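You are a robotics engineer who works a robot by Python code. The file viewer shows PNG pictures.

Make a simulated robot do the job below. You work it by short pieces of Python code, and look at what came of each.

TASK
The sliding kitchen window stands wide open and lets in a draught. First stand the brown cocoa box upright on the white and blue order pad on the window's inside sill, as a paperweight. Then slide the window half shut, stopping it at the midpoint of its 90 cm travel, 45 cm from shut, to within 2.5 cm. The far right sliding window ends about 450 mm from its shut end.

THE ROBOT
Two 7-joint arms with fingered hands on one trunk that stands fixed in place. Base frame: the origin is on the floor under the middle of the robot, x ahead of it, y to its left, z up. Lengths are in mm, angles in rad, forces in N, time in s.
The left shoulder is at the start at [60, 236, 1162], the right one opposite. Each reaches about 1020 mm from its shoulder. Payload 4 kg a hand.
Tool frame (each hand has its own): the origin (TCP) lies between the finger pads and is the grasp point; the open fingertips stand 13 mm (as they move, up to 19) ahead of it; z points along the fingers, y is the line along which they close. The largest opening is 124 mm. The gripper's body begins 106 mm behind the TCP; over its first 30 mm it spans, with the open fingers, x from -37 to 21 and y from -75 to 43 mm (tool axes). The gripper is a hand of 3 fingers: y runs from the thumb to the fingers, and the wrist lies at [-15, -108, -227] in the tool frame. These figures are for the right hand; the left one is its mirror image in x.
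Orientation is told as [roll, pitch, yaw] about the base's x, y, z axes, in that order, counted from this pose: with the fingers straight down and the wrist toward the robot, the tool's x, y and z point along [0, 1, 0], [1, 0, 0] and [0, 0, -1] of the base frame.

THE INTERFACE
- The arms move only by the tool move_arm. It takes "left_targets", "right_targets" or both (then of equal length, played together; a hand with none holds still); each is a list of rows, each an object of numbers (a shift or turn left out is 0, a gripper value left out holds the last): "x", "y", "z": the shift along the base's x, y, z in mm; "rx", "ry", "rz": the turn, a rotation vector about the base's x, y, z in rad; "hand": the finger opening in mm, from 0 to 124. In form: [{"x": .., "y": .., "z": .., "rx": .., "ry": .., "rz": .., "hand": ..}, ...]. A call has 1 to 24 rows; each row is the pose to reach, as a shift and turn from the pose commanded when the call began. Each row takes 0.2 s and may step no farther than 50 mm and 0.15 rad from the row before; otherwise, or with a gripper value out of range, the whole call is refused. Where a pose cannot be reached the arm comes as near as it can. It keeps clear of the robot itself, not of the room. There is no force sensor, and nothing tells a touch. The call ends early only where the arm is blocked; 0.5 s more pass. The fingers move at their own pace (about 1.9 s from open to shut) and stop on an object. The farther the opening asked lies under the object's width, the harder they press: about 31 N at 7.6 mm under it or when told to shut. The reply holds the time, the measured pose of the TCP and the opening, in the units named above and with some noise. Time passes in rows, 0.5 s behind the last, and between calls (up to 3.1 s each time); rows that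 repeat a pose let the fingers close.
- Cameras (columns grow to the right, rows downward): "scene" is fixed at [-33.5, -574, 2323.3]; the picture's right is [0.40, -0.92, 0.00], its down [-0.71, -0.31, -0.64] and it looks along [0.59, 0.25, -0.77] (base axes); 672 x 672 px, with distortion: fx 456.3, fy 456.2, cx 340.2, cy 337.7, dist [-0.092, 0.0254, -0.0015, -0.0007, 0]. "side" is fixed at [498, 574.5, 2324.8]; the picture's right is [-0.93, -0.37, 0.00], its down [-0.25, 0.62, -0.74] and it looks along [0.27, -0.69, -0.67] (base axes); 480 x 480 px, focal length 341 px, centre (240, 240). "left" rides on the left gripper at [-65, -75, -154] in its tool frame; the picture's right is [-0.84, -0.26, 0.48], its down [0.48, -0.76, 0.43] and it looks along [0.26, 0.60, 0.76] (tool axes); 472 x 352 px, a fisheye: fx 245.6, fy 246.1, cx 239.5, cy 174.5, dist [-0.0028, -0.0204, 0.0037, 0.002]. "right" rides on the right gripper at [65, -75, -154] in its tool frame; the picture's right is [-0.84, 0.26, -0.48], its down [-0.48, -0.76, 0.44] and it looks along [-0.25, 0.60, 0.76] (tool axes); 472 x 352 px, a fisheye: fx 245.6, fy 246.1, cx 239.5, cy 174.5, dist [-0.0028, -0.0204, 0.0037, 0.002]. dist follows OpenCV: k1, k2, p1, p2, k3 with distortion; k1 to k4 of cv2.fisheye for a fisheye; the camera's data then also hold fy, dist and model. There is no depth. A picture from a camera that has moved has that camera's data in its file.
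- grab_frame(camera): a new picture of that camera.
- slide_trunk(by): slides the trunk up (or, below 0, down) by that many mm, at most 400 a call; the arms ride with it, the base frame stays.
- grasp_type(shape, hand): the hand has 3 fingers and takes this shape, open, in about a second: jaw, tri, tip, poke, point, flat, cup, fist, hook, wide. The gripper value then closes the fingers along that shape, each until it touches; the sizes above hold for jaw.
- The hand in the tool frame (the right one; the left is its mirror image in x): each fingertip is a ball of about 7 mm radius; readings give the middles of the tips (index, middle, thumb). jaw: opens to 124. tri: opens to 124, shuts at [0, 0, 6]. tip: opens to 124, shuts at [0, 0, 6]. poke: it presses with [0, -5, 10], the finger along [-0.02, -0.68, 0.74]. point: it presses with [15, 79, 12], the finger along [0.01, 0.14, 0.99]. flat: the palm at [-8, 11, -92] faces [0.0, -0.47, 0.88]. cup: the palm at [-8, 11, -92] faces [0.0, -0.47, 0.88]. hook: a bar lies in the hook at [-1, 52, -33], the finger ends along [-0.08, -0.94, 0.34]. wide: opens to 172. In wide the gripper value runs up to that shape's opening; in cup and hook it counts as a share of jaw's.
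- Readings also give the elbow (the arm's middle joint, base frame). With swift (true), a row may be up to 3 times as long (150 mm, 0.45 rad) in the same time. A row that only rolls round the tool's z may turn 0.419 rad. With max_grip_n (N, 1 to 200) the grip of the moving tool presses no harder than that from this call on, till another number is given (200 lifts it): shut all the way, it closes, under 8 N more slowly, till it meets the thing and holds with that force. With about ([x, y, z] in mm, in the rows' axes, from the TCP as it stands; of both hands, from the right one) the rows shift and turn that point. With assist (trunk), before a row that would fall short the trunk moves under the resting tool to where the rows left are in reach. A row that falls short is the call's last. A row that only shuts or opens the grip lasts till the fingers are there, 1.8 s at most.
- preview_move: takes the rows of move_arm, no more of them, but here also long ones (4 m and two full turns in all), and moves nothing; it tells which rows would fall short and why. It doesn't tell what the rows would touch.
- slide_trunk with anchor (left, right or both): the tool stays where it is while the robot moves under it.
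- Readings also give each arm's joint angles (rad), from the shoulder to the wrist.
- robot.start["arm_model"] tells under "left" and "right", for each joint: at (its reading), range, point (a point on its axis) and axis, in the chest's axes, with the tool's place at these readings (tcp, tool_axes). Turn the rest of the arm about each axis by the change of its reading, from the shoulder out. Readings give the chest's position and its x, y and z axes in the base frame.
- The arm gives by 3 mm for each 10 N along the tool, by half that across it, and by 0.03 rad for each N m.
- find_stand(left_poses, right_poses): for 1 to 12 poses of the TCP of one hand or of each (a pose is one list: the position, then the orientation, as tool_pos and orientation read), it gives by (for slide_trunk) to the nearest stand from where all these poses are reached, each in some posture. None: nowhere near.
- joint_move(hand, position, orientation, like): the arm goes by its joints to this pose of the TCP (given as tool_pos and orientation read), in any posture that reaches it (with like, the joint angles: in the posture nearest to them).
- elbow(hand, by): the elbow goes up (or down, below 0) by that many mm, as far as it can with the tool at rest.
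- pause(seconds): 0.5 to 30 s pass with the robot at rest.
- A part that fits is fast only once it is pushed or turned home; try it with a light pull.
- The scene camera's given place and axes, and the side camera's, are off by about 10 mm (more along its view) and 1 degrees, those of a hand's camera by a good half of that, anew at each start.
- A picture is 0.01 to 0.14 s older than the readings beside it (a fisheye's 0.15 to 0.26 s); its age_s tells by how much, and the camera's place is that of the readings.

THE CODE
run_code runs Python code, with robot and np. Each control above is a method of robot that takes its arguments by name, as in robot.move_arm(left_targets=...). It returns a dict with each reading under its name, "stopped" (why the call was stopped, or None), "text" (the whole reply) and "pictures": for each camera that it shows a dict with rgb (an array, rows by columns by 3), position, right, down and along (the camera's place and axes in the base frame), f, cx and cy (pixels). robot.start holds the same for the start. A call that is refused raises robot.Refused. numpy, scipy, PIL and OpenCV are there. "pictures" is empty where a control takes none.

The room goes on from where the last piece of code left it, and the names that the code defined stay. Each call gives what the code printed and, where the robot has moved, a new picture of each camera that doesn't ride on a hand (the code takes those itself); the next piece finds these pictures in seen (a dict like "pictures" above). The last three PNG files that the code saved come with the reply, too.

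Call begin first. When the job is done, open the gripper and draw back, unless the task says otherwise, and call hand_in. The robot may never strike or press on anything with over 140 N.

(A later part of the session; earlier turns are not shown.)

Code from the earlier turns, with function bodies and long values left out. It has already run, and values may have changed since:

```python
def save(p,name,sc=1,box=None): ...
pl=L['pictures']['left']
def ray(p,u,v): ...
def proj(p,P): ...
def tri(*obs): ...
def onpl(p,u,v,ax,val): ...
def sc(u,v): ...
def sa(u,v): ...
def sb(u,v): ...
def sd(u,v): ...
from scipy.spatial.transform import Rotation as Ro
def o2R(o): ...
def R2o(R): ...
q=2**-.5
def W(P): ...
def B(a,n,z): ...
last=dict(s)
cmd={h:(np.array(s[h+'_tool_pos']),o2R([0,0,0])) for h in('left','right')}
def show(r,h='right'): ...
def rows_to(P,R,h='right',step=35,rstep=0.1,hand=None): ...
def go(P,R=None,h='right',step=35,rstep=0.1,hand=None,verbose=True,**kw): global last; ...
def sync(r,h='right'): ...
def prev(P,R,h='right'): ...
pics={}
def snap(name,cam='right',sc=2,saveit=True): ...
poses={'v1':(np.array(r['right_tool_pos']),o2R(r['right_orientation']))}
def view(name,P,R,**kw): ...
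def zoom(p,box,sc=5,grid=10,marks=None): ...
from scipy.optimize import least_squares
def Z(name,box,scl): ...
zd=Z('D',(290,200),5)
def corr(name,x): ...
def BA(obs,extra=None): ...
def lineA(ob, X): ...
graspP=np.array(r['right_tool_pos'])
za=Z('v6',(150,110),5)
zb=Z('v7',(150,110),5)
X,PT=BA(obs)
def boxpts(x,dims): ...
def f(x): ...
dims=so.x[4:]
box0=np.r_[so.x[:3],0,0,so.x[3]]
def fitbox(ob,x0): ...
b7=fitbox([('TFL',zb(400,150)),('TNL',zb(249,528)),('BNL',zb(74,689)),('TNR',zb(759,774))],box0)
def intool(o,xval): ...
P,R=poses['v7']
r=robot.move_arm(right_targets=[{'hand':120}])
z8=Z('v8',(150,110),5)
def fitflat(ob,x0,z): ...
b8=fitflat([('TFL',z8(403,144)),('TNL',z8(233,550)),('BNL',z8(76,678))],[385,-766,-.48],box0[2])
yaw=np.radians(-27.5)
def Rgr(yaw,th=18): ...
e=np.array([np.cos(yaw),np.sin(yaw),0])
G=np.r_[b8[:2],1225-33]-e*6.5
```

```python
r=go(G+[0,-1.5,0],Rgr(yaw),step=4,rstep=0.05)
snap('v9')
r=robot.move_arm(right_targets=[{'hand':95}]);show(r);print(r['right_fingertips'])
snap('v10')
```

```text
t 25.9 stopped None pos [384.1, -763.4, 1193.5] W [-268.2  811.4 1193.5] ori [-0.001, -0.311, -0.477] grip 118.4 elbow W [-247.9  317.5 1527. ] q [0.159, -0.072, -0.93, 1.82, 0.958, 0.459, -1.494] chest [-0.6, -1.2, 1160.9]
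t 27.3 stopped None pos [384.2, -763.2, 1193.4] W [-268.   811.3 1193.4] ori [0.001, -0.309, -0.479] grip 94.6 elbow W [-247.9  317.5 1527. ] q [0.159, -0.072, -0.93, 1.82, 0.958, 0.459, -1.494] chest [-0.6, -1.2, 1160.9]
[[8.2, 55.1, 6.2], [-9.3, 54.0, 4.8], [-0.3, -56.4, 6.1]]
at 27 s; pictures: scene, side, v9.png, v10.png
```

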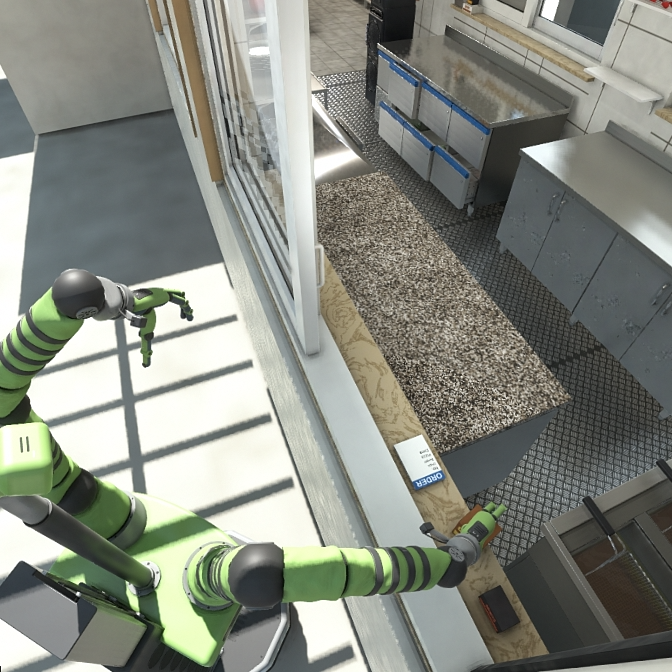

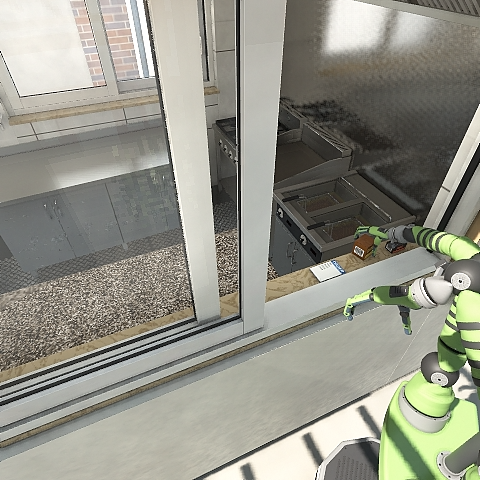

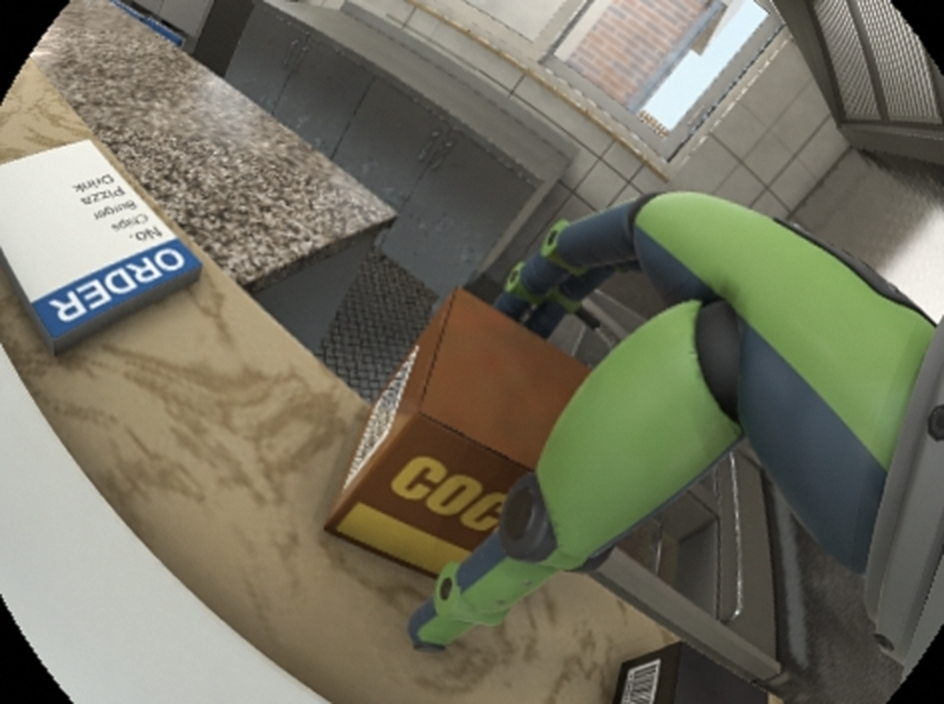

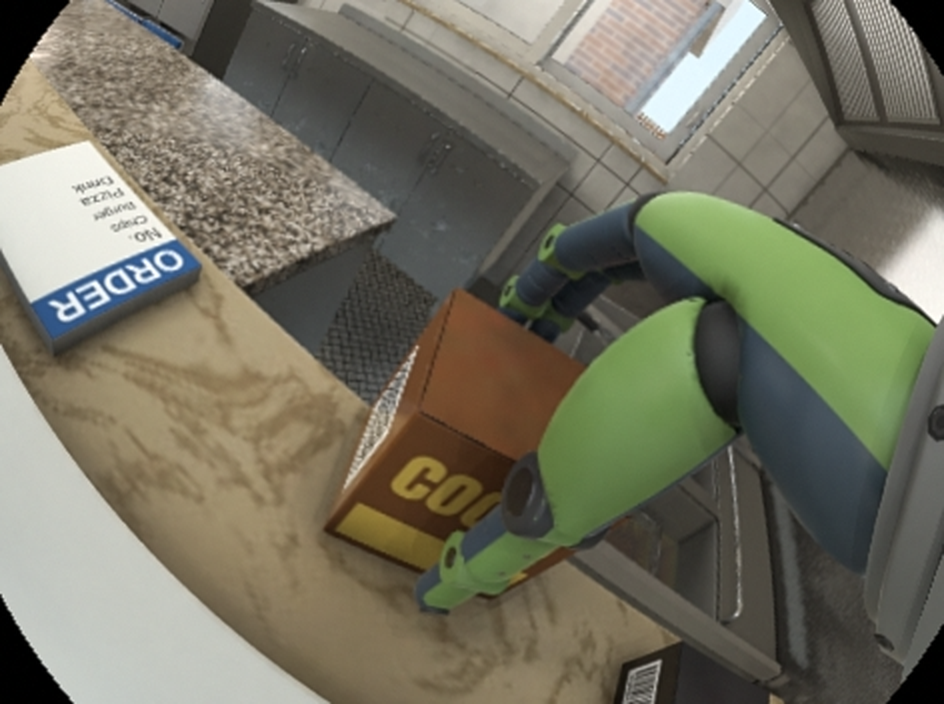

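```python
go(G+[-1,-1,-1.5],Rgr(yaw),step=4)
r=robot.move_arm(right_targets=[{'hand':0}]*4,max_grip_n=20);show(r);print(r['right_fingertips'])
graspP=np.array(r['right_tool_pos']);poses['v11']=(graspP,o2R(r['right_orientation']))
snap('v11');zoom(pics['v11'],(150,110,330,310),5).save('a.png')
```

```text
t 28.0 stopped None pos [382.5, -762.3, 1191.7] W [-268.6  809.5 1191.7] ori [-0.001, -0.309, -0.477] grip 95.1 elbow W [-247.9  317.5 1527. ] q [0.159, -0.072, -0.935, 1.826, 0.97, 0.459, -1.51] chest [-0.6, -1.2, 1160.9]
t 29.7 stopped None pos [382.4, -762.3, 1191.5] W [-268.6  809.4 1191.5] ori [0.001, -0.312, -0.478] grip 83.8 elbow W [-247.9  317.5 1527. ] q [0.159, -0.072, -0.935, 1.827, 0.972, 0.459, -1.511] chest [-0.6, -1.3, 1160.9]
[[8.9, 45.0, 5.3], [-9.0, 45.2, 5.4], [0.2, -45.7, 7.1]]
at 30 s; pictures: scene, side, v11.png, a.png
```

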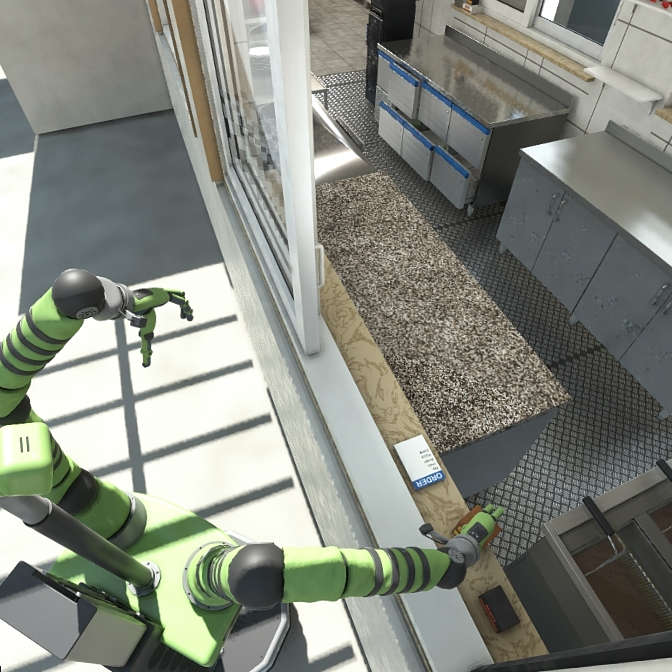

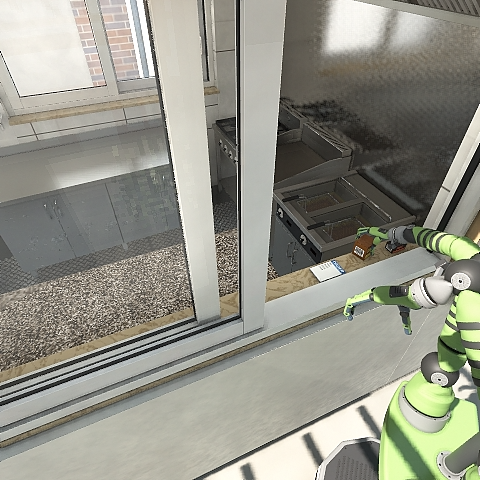

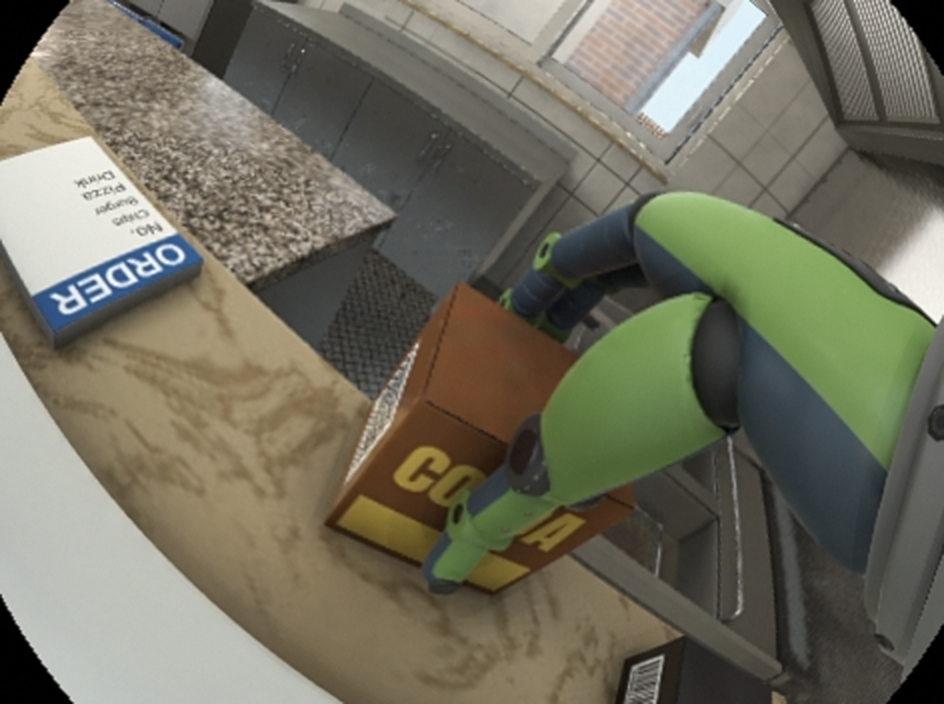

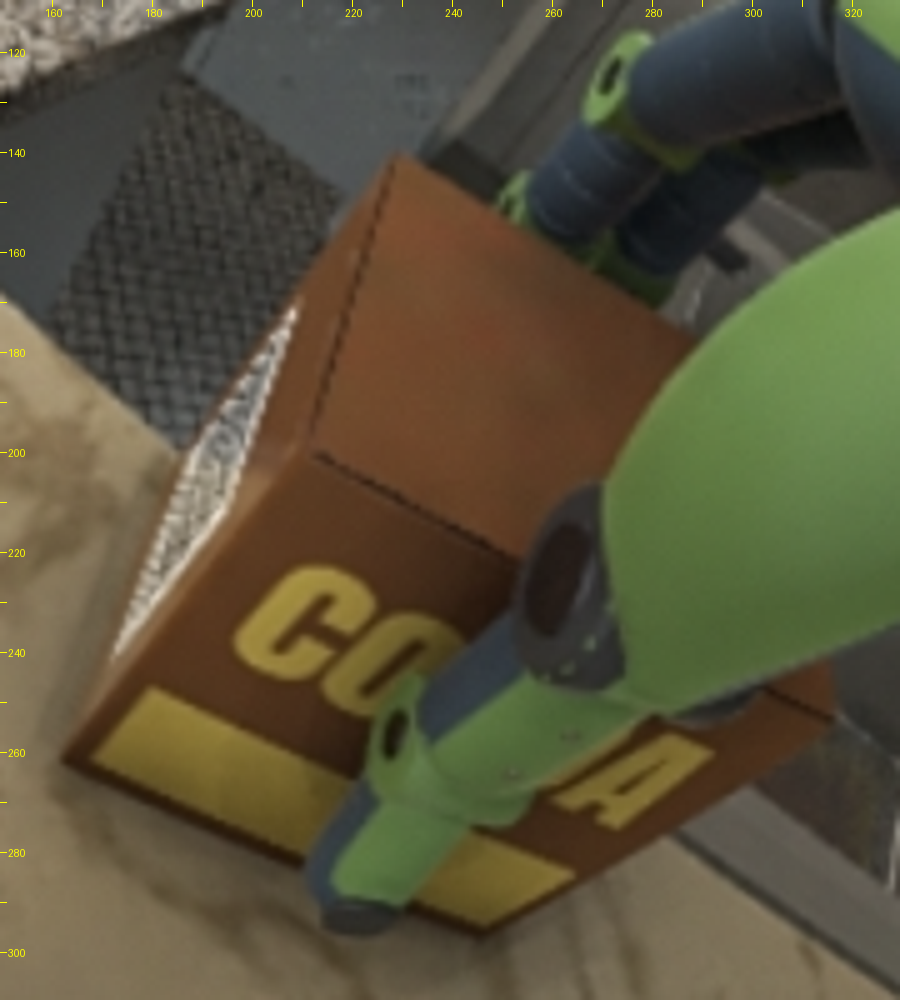

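```python
z11=Z('v11',(150,110),5)
b11=fitbox([('TFL',z11(396,152)),('TNL',z11(311,452)),('BNL',z11(62,761)),('TNR',z11(835,718)),('BNR',z11(484,938))],box0)
r=go(cmd['right'][0]+[0,0,12],step=3)
print(r['right_fingertips'])
poses['v12']=(np.array(r['right_tool_pos']),o2R(r['right_orientation']))
robot.pause(seconds=1)
snap('v12');zoom(pics['v12'],(150,110,330,310),5).save('a.png')
```

```text
centre [ 387.7 -765.5 1186.2] W [-267.1  815.4 1186.2] rpy [  1.5   2.1 -27.4] res 1.21
TFL [ 437.  -747.9 1225. ] [-219.8  837.9 1225. ]
TFR [ 400.8 -817.7 1223. ] [-294.8  861.6 1223. ]
TNL [ 376.1 -716.3 1227.5] [-240.6  772.5 1227.5]
TNR [ 339.9 -786.2 1225.5] [-315.5  796.2 1225.5]
BFL [ 435.4 -744.8 1147. ] [-218.7  834.5 1147. ]
BFR [ 399.2 -814.6 1145. ] [-293.7  858.3 1145. ]
BNL [ 374.5 -713.3 1149.5] [-239.5  769.2 1149.5]
BNR [ 338.3 -783.1 1147.5] [-314.5  792.9 1147.5]
t 31.0 stopped None pos [383.4, -763.2, 1203.6] W [-268.6  810.8 1203.6] ori [0.001, -0.31, -0.476] grip 83.8 elbow W [-250.8  312.6 1525.7] q [0.171, -0.089, -0.902, 1.808, 0.887, 0.459, -1.424] chest [-0.6, -1.3, 1160.9]
[[8.9, 45.0, 5.3], [-9.0, 45.2, 5.4], [0.2, -45.7, 7.1]]
at 32 s; pictures: scene, side, v12.png, a.png
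```

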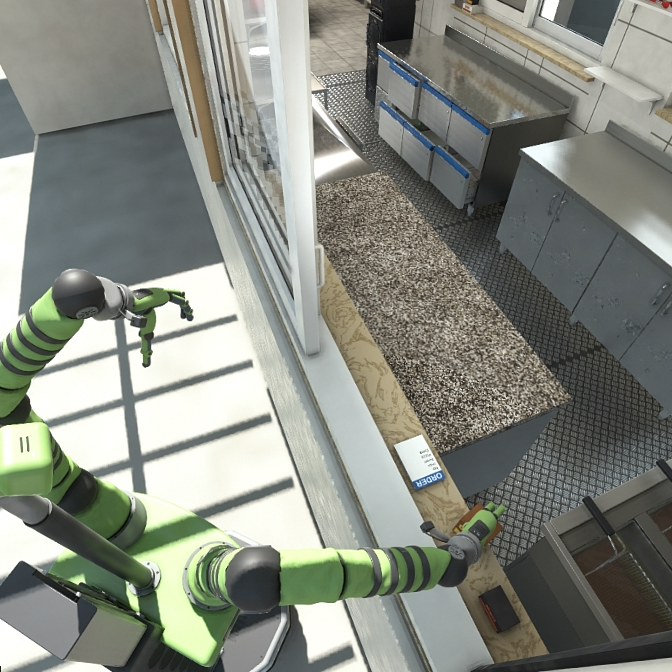

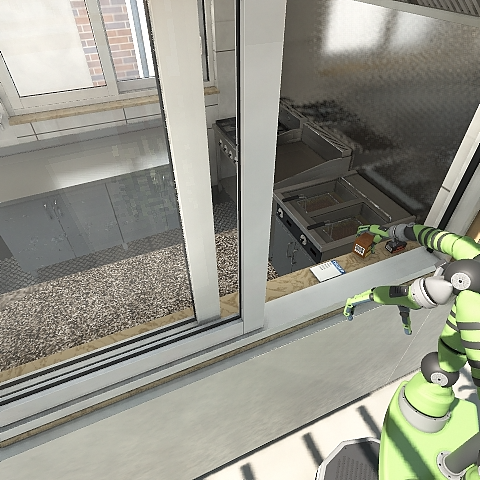

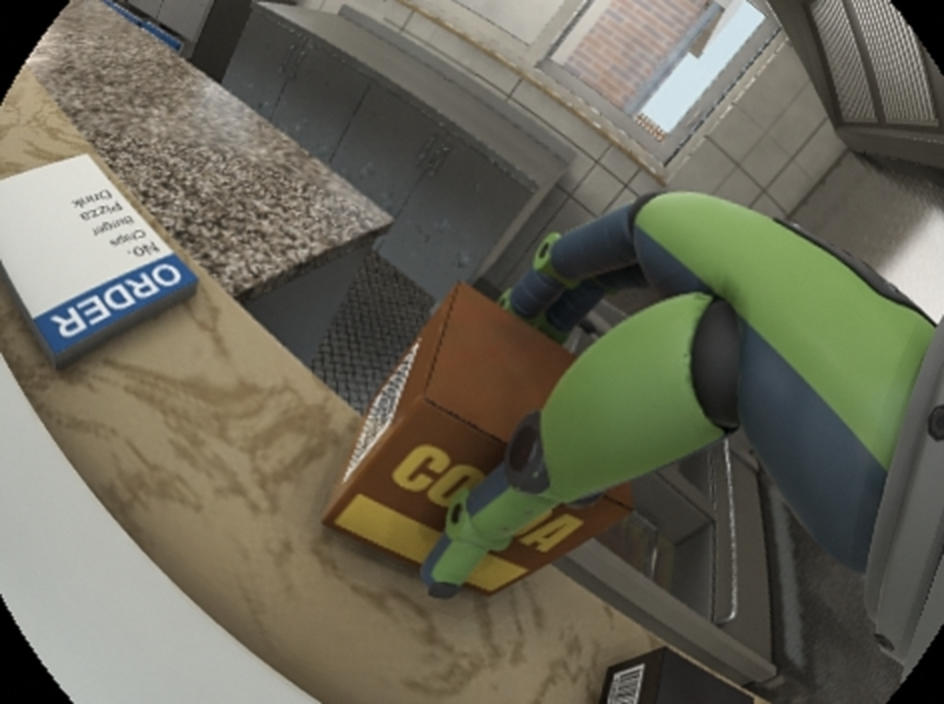

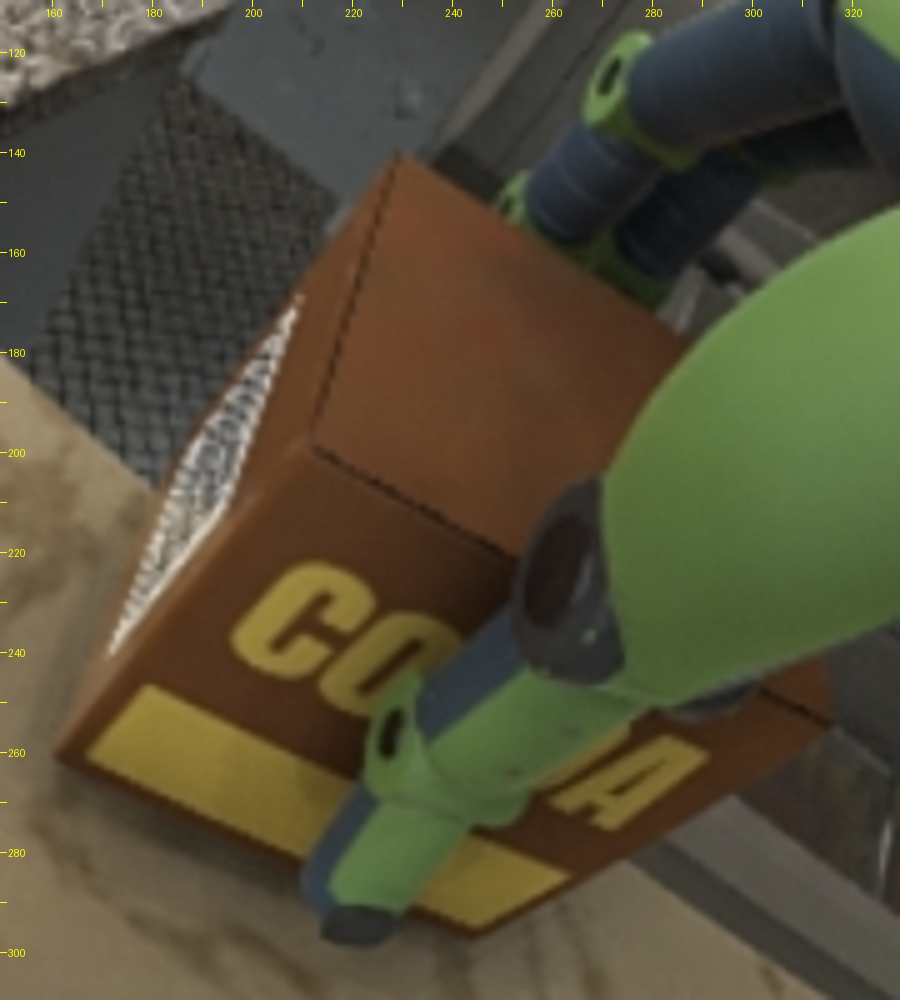

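```python
go(B(-268,803,1240),step=10)
Rp=Rgr(np.radians(-45))
go(B(-150,782,1242),Rgr(np.radians(-38)),step=15,rstep=0.04)
view('v13',B(-39,775,1232),Rp,step=15,rstep=0.04)
p=corr('v13',X)
zoom(pics['v13'],(80,110,330,340),4,marks=[proj(p,PT[k]) for k in PT if k[0]=='p']).save('a.png')
```

```text
t 33.4 stopped None pos [380.5, -757.2, 1240.9] W [-266.4  804.5 1240.9] ori [0.001, -0.31, -0.477] grip 82.3 elbow W [-260.6  295.9 1527.2] q [0.239, -0.152, -0.777, 1.77, 0.646, 0.476, -1.187] chest [-0.7, -1.3, 1160.9]
t 35.6 stopped None pos [449.5, -658.3, 1242.6] W [-147.6  783.3 1242.6] ori [0.001, -0.31, -0.66] grip 82.3 elbow W [-203.8  260.8 1549.7] q [0.965, -0.22, 0.199, 1.986, -0.08, 0.178, -0.166] chest [-0.5, -1.0, 1160.9]
t 38.6 stopped None pos [521.5, -572.1, 1232.4] W [ -35.8  773.3 1232.4] ori [-0.002, -0.314, -0.784] grip 82.3 elbow W [ -76.7  253.6 1554.5] q [1.792, -0.426, 1.101, 2.03, -0.222, 0.134, 0.372] chest [-0.1, -0.6, 1160.9]
at 39 s; pictures: scene, side, v13.png, a.png
```

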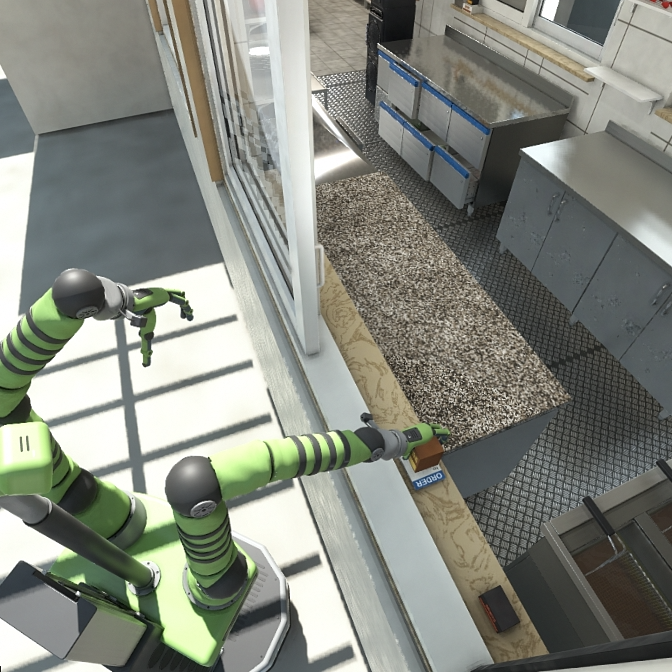

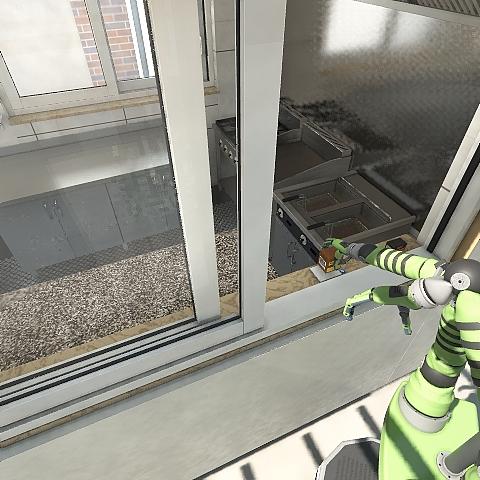

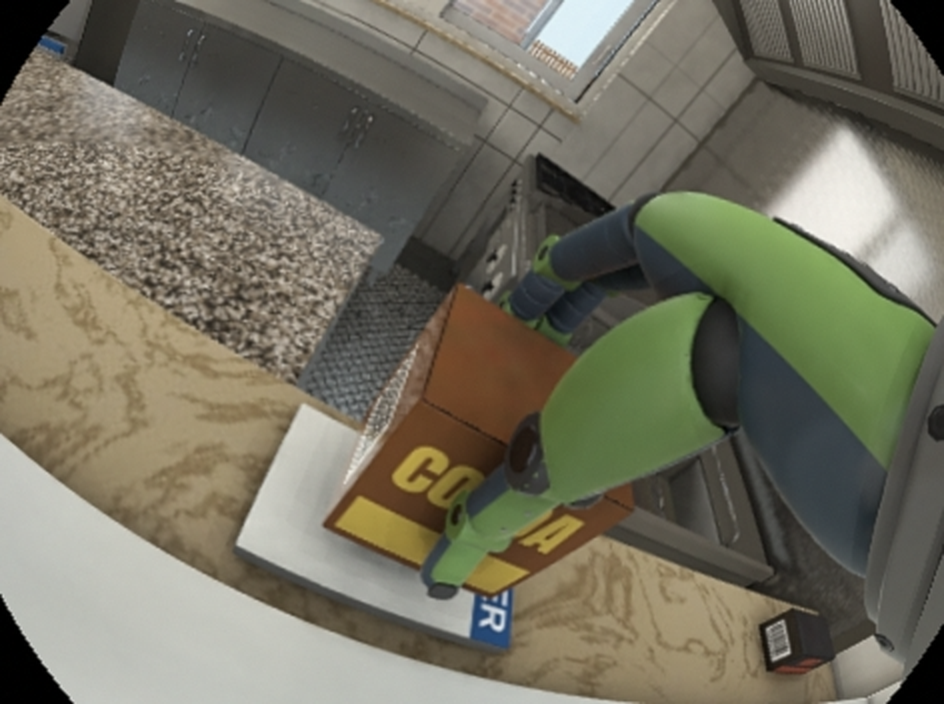

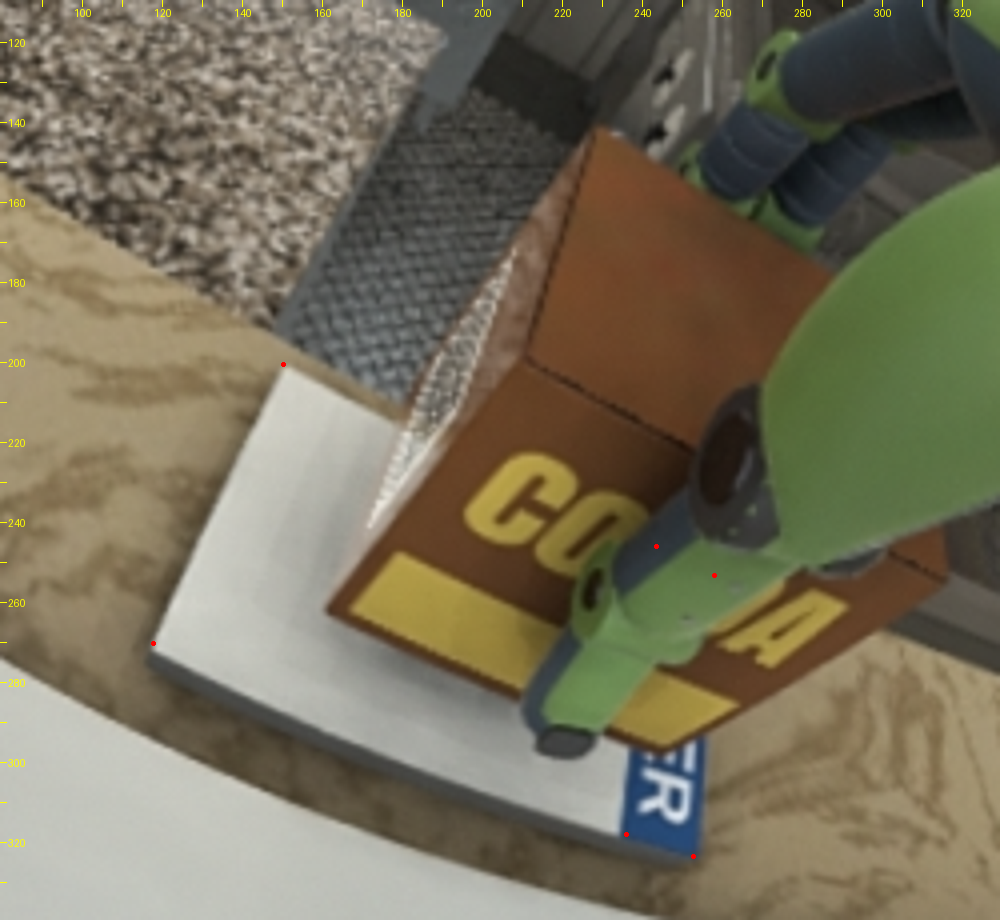

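```python
go(B(-41,776,1208),Rp,step=6)
r=go(B(-41,776,1202),Rp,step=2); snap('v14')
r=go(B(-41,776,1198.5),Rp,step=1.5); snap('v15')
zoom(pics['v14'],(100,190,300,340),5).save('a.png');zoom(pics['v15'],(100,190,300,340),5).save('b.png')
```

```text
t 40.5 stopped None pos [522.4, -575.9, 1209.9] W [ -37.8  776.6 1209.9] ori [-0.002, -0.314, -0.784] grip 82.4 elbow W [ -69.6  264.9 1554.3] q [1.864, -0.428, 1.159, 2.066, -0.222, 0.072, 0.38] chest [-0.1, -0.6, 1160.9]
t 41.4 stopped None pos [520.3, -575.7, 1203.4] W [ -39.2  775.  1203.4] ori [-0.002, -0.314, -0.784] grip 82.4 elbow W [ -65.2  268.3 1551.8] q [1.888, -0.431, 1.18, 2.077, -0.22, 0.051, 0.384] chest [-0.1, -0.6, 1160.9]
t 42.3 stopped None pos [521.3, -575.2, 1203.8] W [ -38.1  775.3 1203.8] ori [-0.001, -0.318, -0.784] grip 82.4 elbow W [ -64.3  268.3 1552.5] q [1.894, -0.433, 1.183, 2.082, -0.218, 0.04, 0.384] chest [1.3, 0.0, 1162.4]
at 42 s; pictures: scene, side, v15.png, a.png, b.png
```

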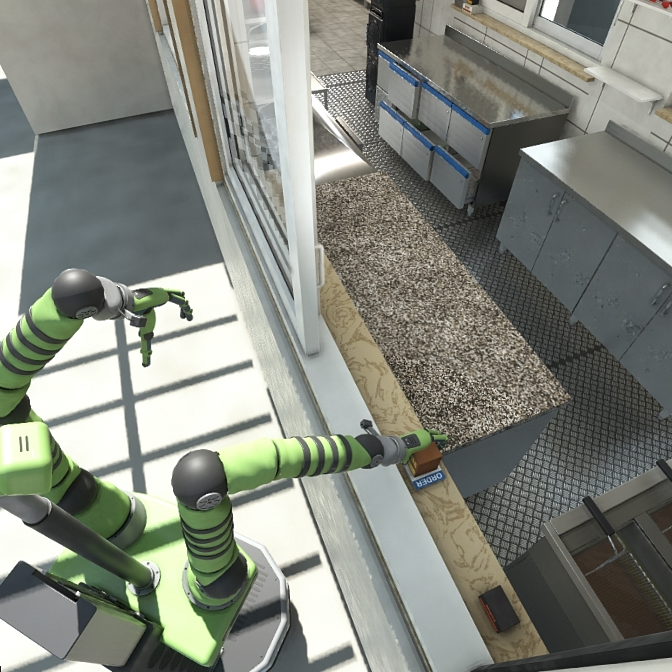

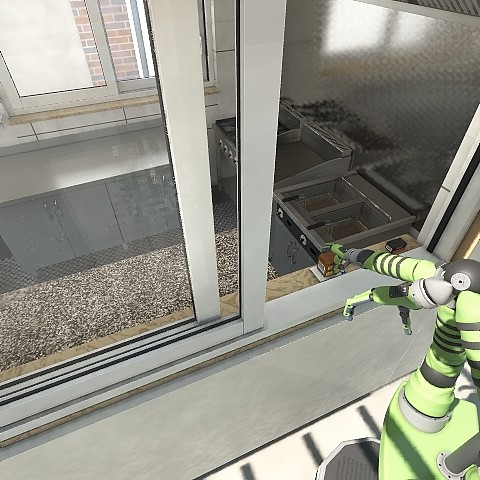

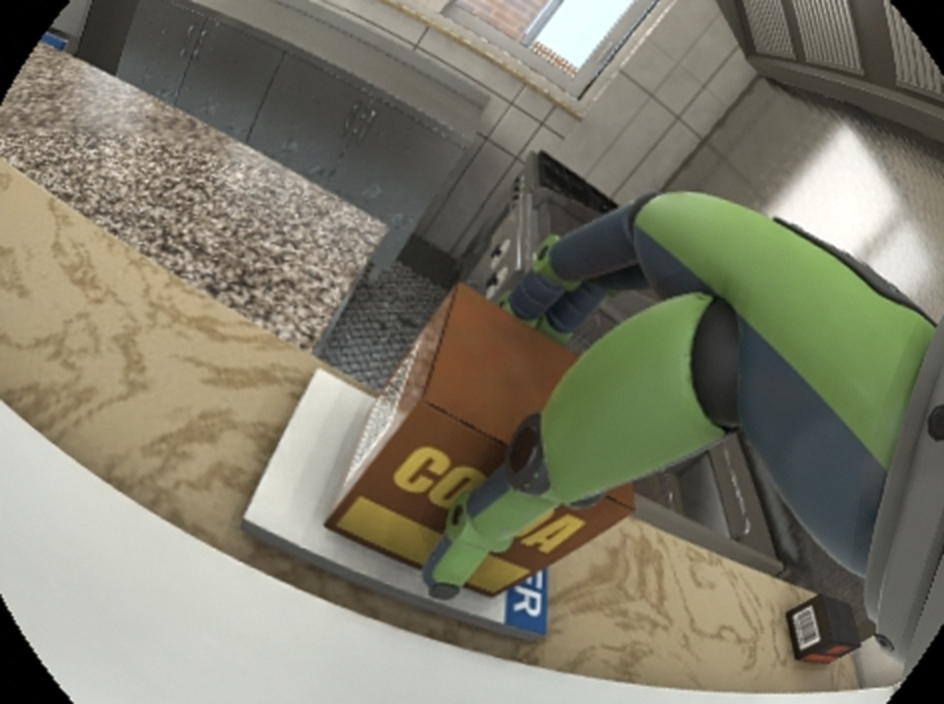

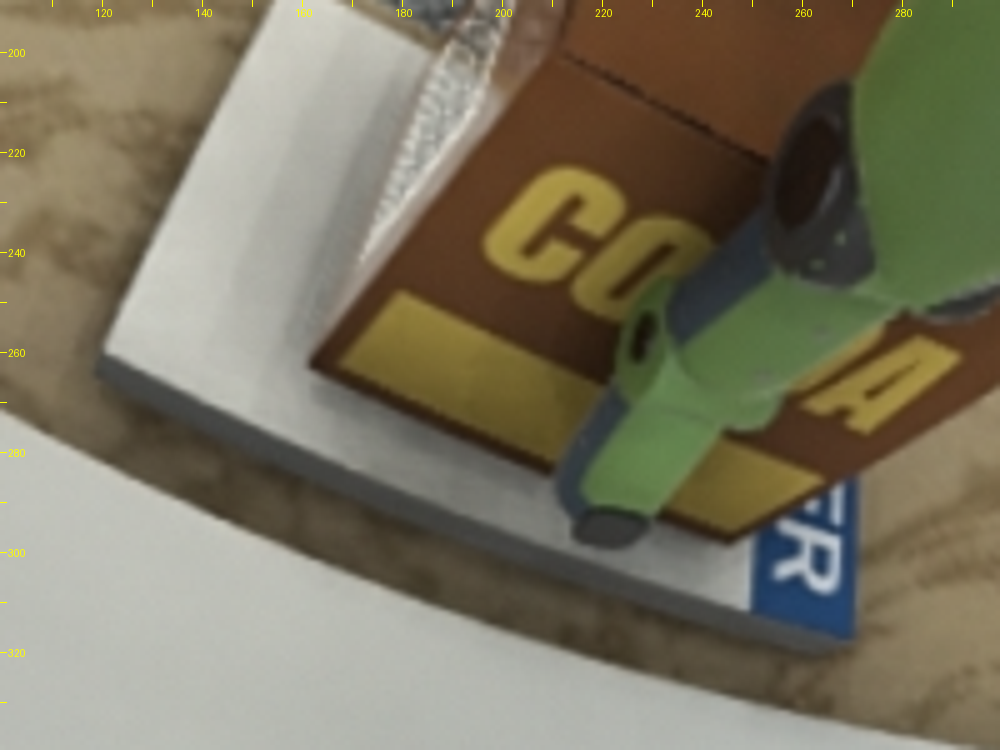

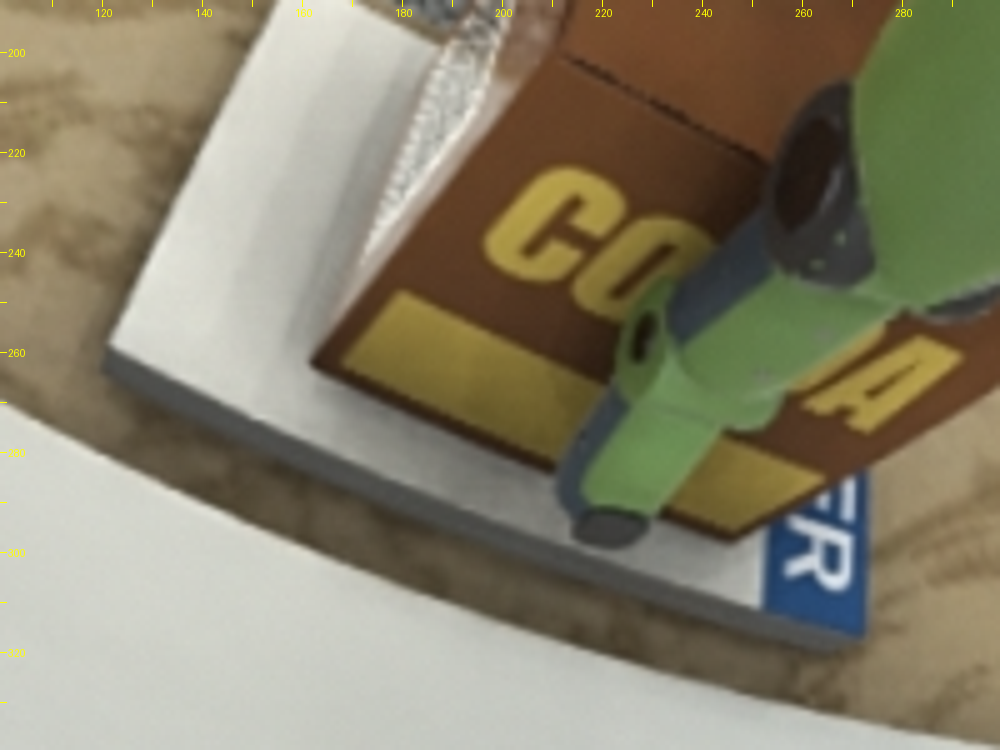

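```python
go(B(-41,776,1201),Rp,step=2)
r=robot.move_arm(right_targets=[{'hand':88}]);show(r)
r=robot.move_arm(right_targets=[{'hand':100}]);show(r);print(r['right_fingertips'])
snap('v16')
go(B(-41,777,1280),Rp,step=10)
view('v17',B(-60,760,1330),Rp,step=20)
```

```text
t 43.0 stopped None pos [521.1, -575.1, 1204.1] W [ -38.2  775.1 1204.1] ori [-0.001, -0.316, -0.784] grip 82.4 elbow W [ -63.3  267.9 1552.4] q [1.89, -0.433, 1.18, 2.082, -0.218, 0.042, 0.384] chest [1.6, -0.2, 1162.3]
t 44.3 stopped None pos [519.2, -576.2, 1203.0] W [ -40.3  774.6 1203. ] ori [-0.002, -0.312, -0.784] grip 89.0 elbow W [ -66.3  266.6 1550.7] q [1.89, -0.431, 1.182, 2.08, -0.22, 0.047, 0.382] chest [1.6, -0.3, 1162.3]
t 45.1 stopped None pos [519.4, -576.2, 1203.1] W [ -40.2  774.7 1203.1] ori [-0.002, -0.312, -0.784] grip 97.8 elbow W [ -66.3  266.6 1550.7] q [1.89, -0.431, 1.182, 2.08, -0.22, 0.047, 0.382] chest [1.6, -0.3, 1162.3]
[[7.9, 56.0, 5.2], [-9.2, 57.1, 5.1], [0.4, -57.6, 4.3]]
t 47.4 stopped None pos [523.0, -577.6, 1281.9] W [ -38.6  778.2 1281.9] ori [-0.002, -0.312, -0.784] grip 101.0 elbow W [ -90.2  244.1 1558.6] q [1.684, -0.412, 1.011, 1.93, -0.215, 0.267, 0.335] chest [1.6, -0.3, 1162.3]
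t 48.6 stopped None pos [495.1, -578.8, 1331.2] W [ -59.2  759.4 1331.2] ori [0.0, -0.312, -0.784] grip 101.0 elbow W [-109.7  216.8 1563. ] q [1.477, -0.422, 0.803, 1.876, -0.18, 0.391, 0.25] chest [1.4, -0.3, 1162.3]
at 49 s; pictures: scene, side, v16.png, v17.png
```

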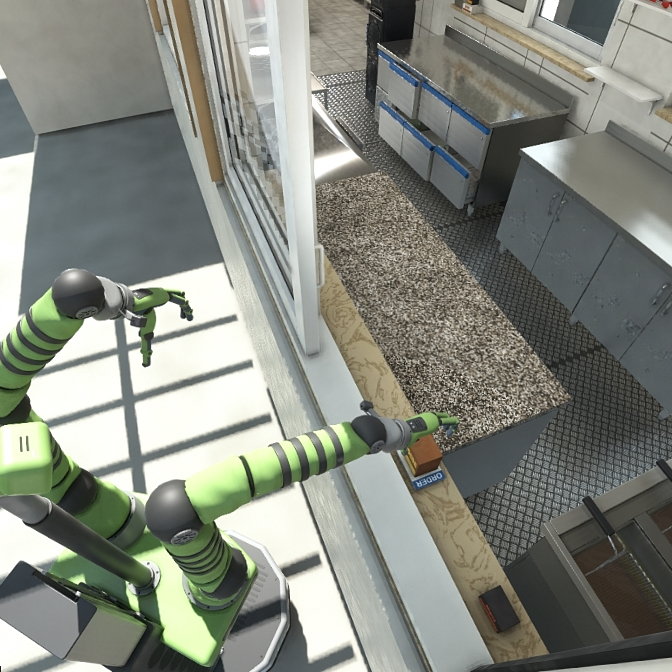

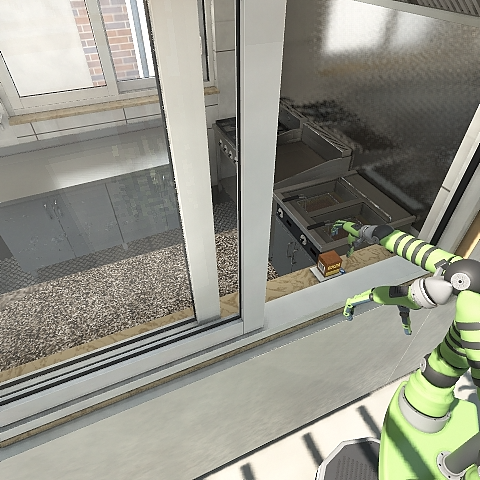

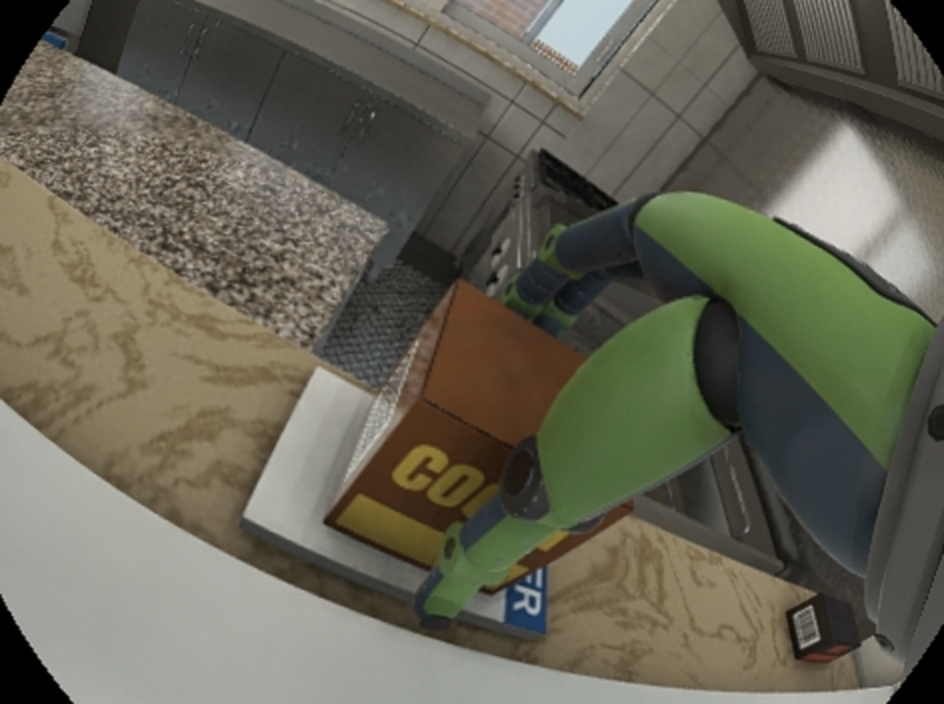

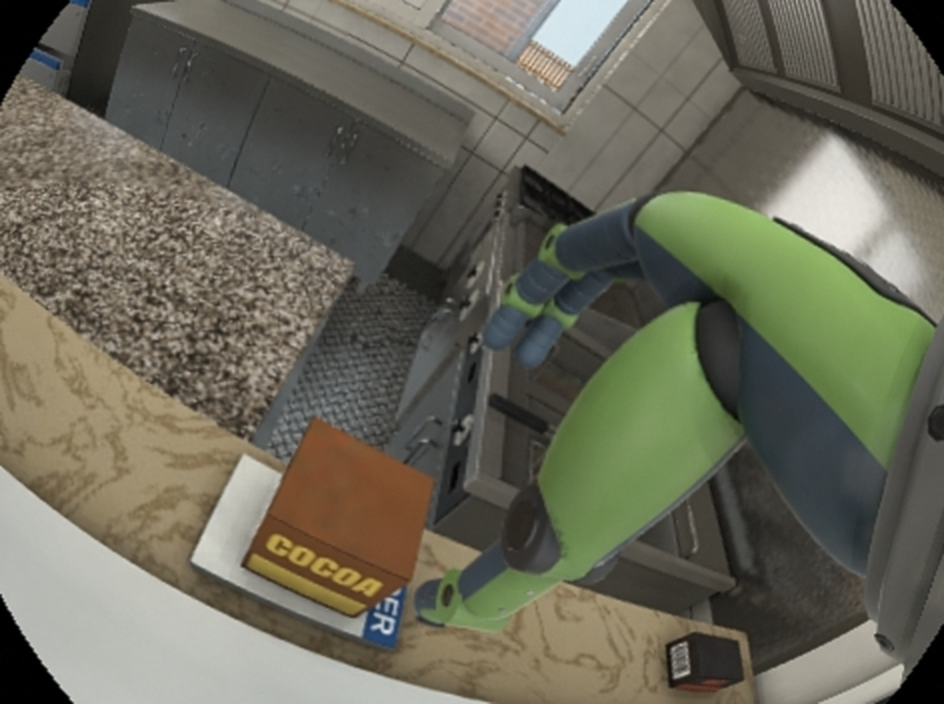

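```python
zS=Z('S',(230,180),4);zD=Z('D',(150,220),5);pics['L0']=pl
def T(*ob):
    P,e=tri(*[(corr(n,X),u,v) for n,u,v in ob]);return W(P),e
def onW(o,ax,val):
    n,u,v=o;c,d=ray(corr(n,X),u,v);c=np.array([(c[0]+c[1])*q,(c[0]-c[1])*q,c[2]]);d=np.array([(d[0]+d[1])*q,(d[0]-d[1])*q,d[2]]);return (c+d*(val-c[ax])/d[ax]).round(1)
print('fixed stile outer base',T(zS(305,698),zD(568,535),('L0',641/2,260/2),('r0',316/2,205/2)))
print('fixed stile inner base',onW(zS(357,685),2,1200))
print('sash lead base',onW(zS(360,540),2,1200), 'side',onW(zD(352,480),1,660),onW(zD(225,480),1,660))
for n_ in (720,735,750): print(n_,onW(zS(372,265),1,n_),onW(zS(372,420),1,n_))
print('seal',onW(Z('v1',(240,240),5)(302,318),2,1195),onW(Z('v1',(240,240),5)(313,256),2,1195),onW(zd(681,247),2,1195),onW(zd(708,266),2,1195))
av=np.array([q,q,0]);nv=np.array([q,-q,0]);zv=np.array([0,0,1.])
def Rh(deg=0,tilt=0):
    # tool x up, tool z along +a turned by deg toward +n
    z=av*np.cos(np.radians(deg))+nv*np.sin(np.radians(deg));x=zv;y=np.cross(z,x)
    R=np.array([x,y,z]).T
    return R@Ro.from_rotvec([0,np.radians(-tilt),0]).as_matrix()
print(Rh().round(2),R2o(Rh()))
go(B(-20,760,1420),Rp)
prev(B(100,800,1420),Rh())
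```

```text
fixed stile outer base (array([ 383. ,  601.4, 1204.5]), [1.8, 7.9, 11.3, 1.8])
fixed stile inner base [ 382.4  642.2 1200. ]
sash lead base [ 523.1  695.4 1200. ] side [ 533.9  660.  1270.2] [ 627.2  660.  1322.1]
720 [ 543.6  720.  1467.7] [ 554.8  720.  1300.5]
735 [ 587.4  735.  1429.2] [ 599.1  735.  1254.6]
750 [ 631.1  750.  1390.7] [ 643.4  750.  1208.6]
seal [-515.3  649.1 1195. ] [-515.1  674.3 1195. ] [-524.   680.2 1195. ] [-527.6  650.3 1195. ]
[[ 0.    0.71  0.71]
 [ 0.   -0.71  0.71]
 [ 1.    0.    0.  ]] [ 1.57079633  0.         -0.78539816]
t 50.3 stopped None pos [522.7, -549.2, 1423.5] W [ -18.7  757.9 1423.5] ori [-0.002, -0.312, -0.784] grip 101.0 elbow W [-100.6  220.7 1559.9] q [1.52, -0.426, 0.92, 1.613, -0.197, 0.653, 0.298] chest [1.5, -0.3, 1162.3]
every row is in reach
right fingertips at the last pose, as now bent (base frame): [[680.0, -530.0, 1429.0], [681.0, -530.0, 1412.0], [599.0, -450.0, 1421.0]]
at 50 s; pictures: scene, side
```

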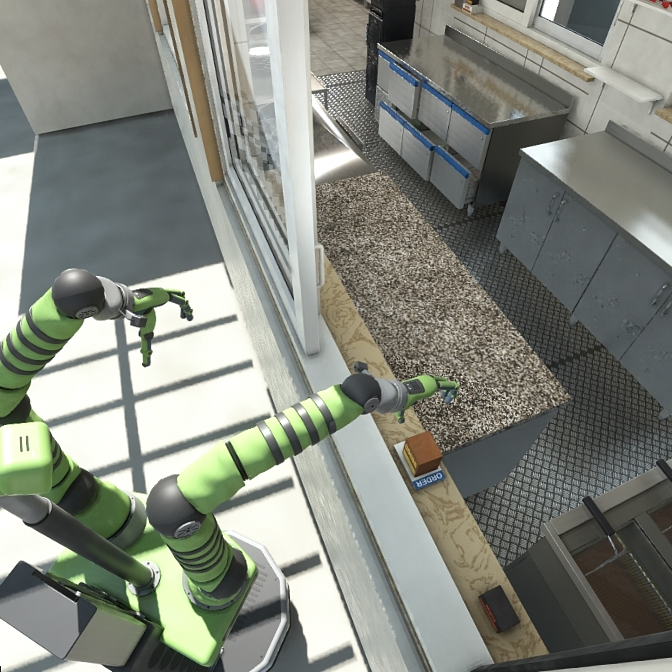

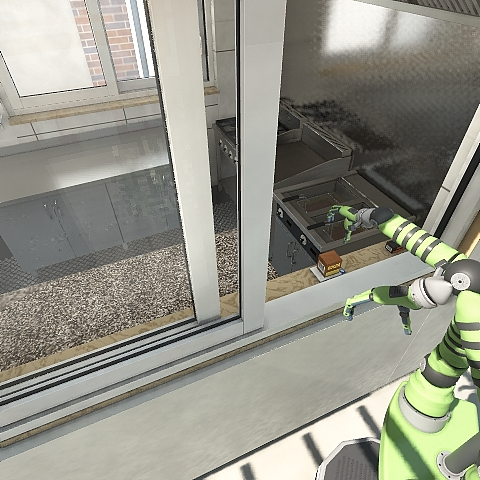

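```python
view('w1',B(100,780,1450),Rh(),step=20,rstep=0.09)
```

```text
t 55.1 stopped None pos [623.3, -478.5, 1450.7] W [ 102.4  779.1 1450.7] ori [1.569, -0.001, -0.789] grip 101.0 elbow W [-214.8  320.3 1535.4] q [0.745, -0.059, 0.161, 1.812, 1.717, 0.723, -0.571] chest [0.7, -1.2, 1161.7]
at 56 s; pictures: scene, side, w1.png
```

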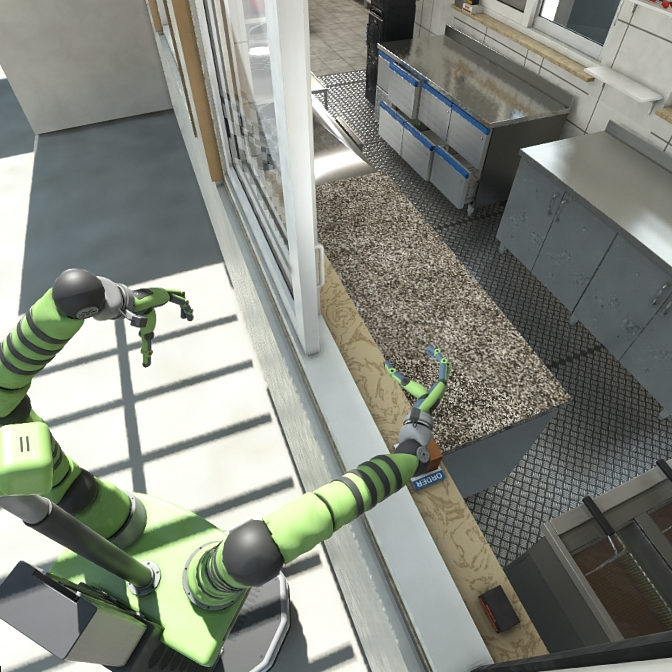

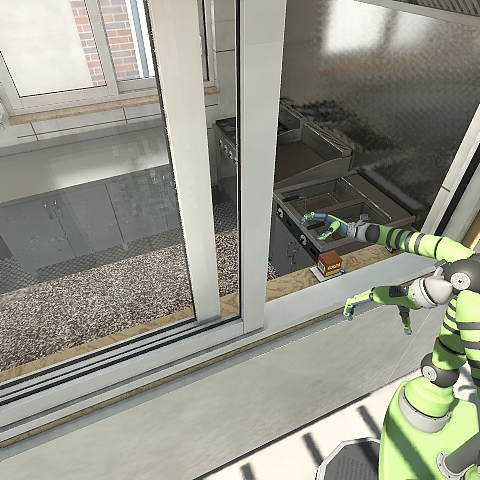

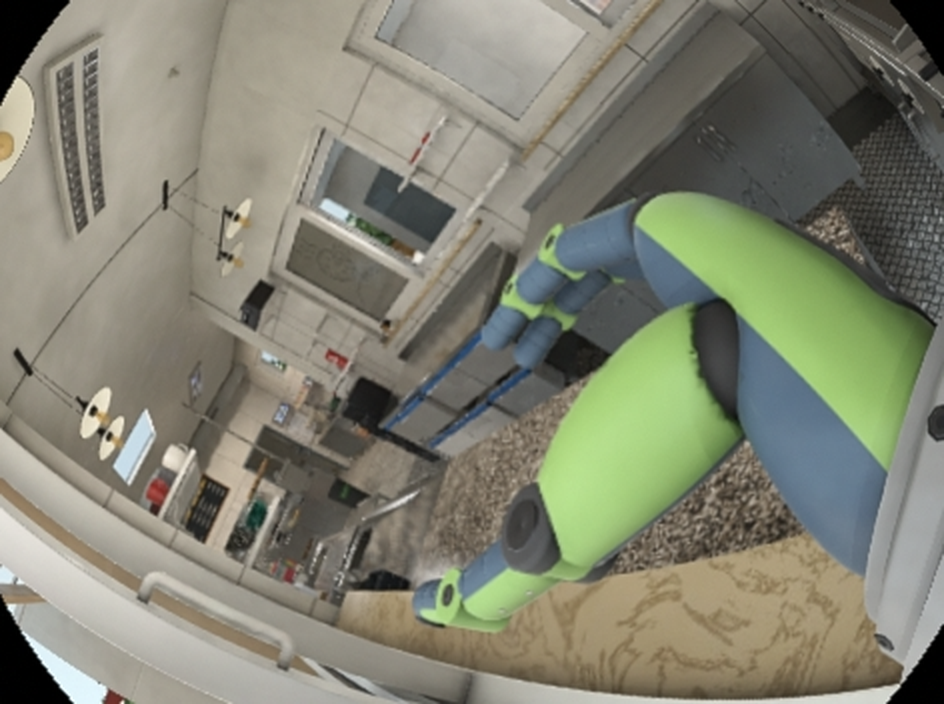

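```python
view('w2',B(230,790,1470),Rh(-25),step=25,rstep=0.09)
view('w3',B(240,690,1420),Rh(-10),step=25,rstep=0.09)
```

```text
t 57.4 stopped None pos [721.2, -392.5, 1469.6] W [ 232.4  787.5 1469.6] ori [1.573, 0.001, -0.347] grip 101.0 elbow W [-176.1  445.5 1479.1] q [0.637, 0.304, 0.304, 1.325, 1.276, 0.895, -0.202] chest [1.0, -1.3, 1162.0]
t 59.5 stopped None pos [657.5, -317.2, 1420.9] W [ 240.6  689.2 1420.9] ori [1.57, 0.003, -0.607] grip 101.0 elbow W [-199.1  332.8 1532.6] q [0.641, -0.017, 0.36, 1.958, 1.929, 0.621, -0.826] chest [0.9, -1.1, 1162.0]
at 60 s; pictures: scene, side, w2.png, w3.png
```

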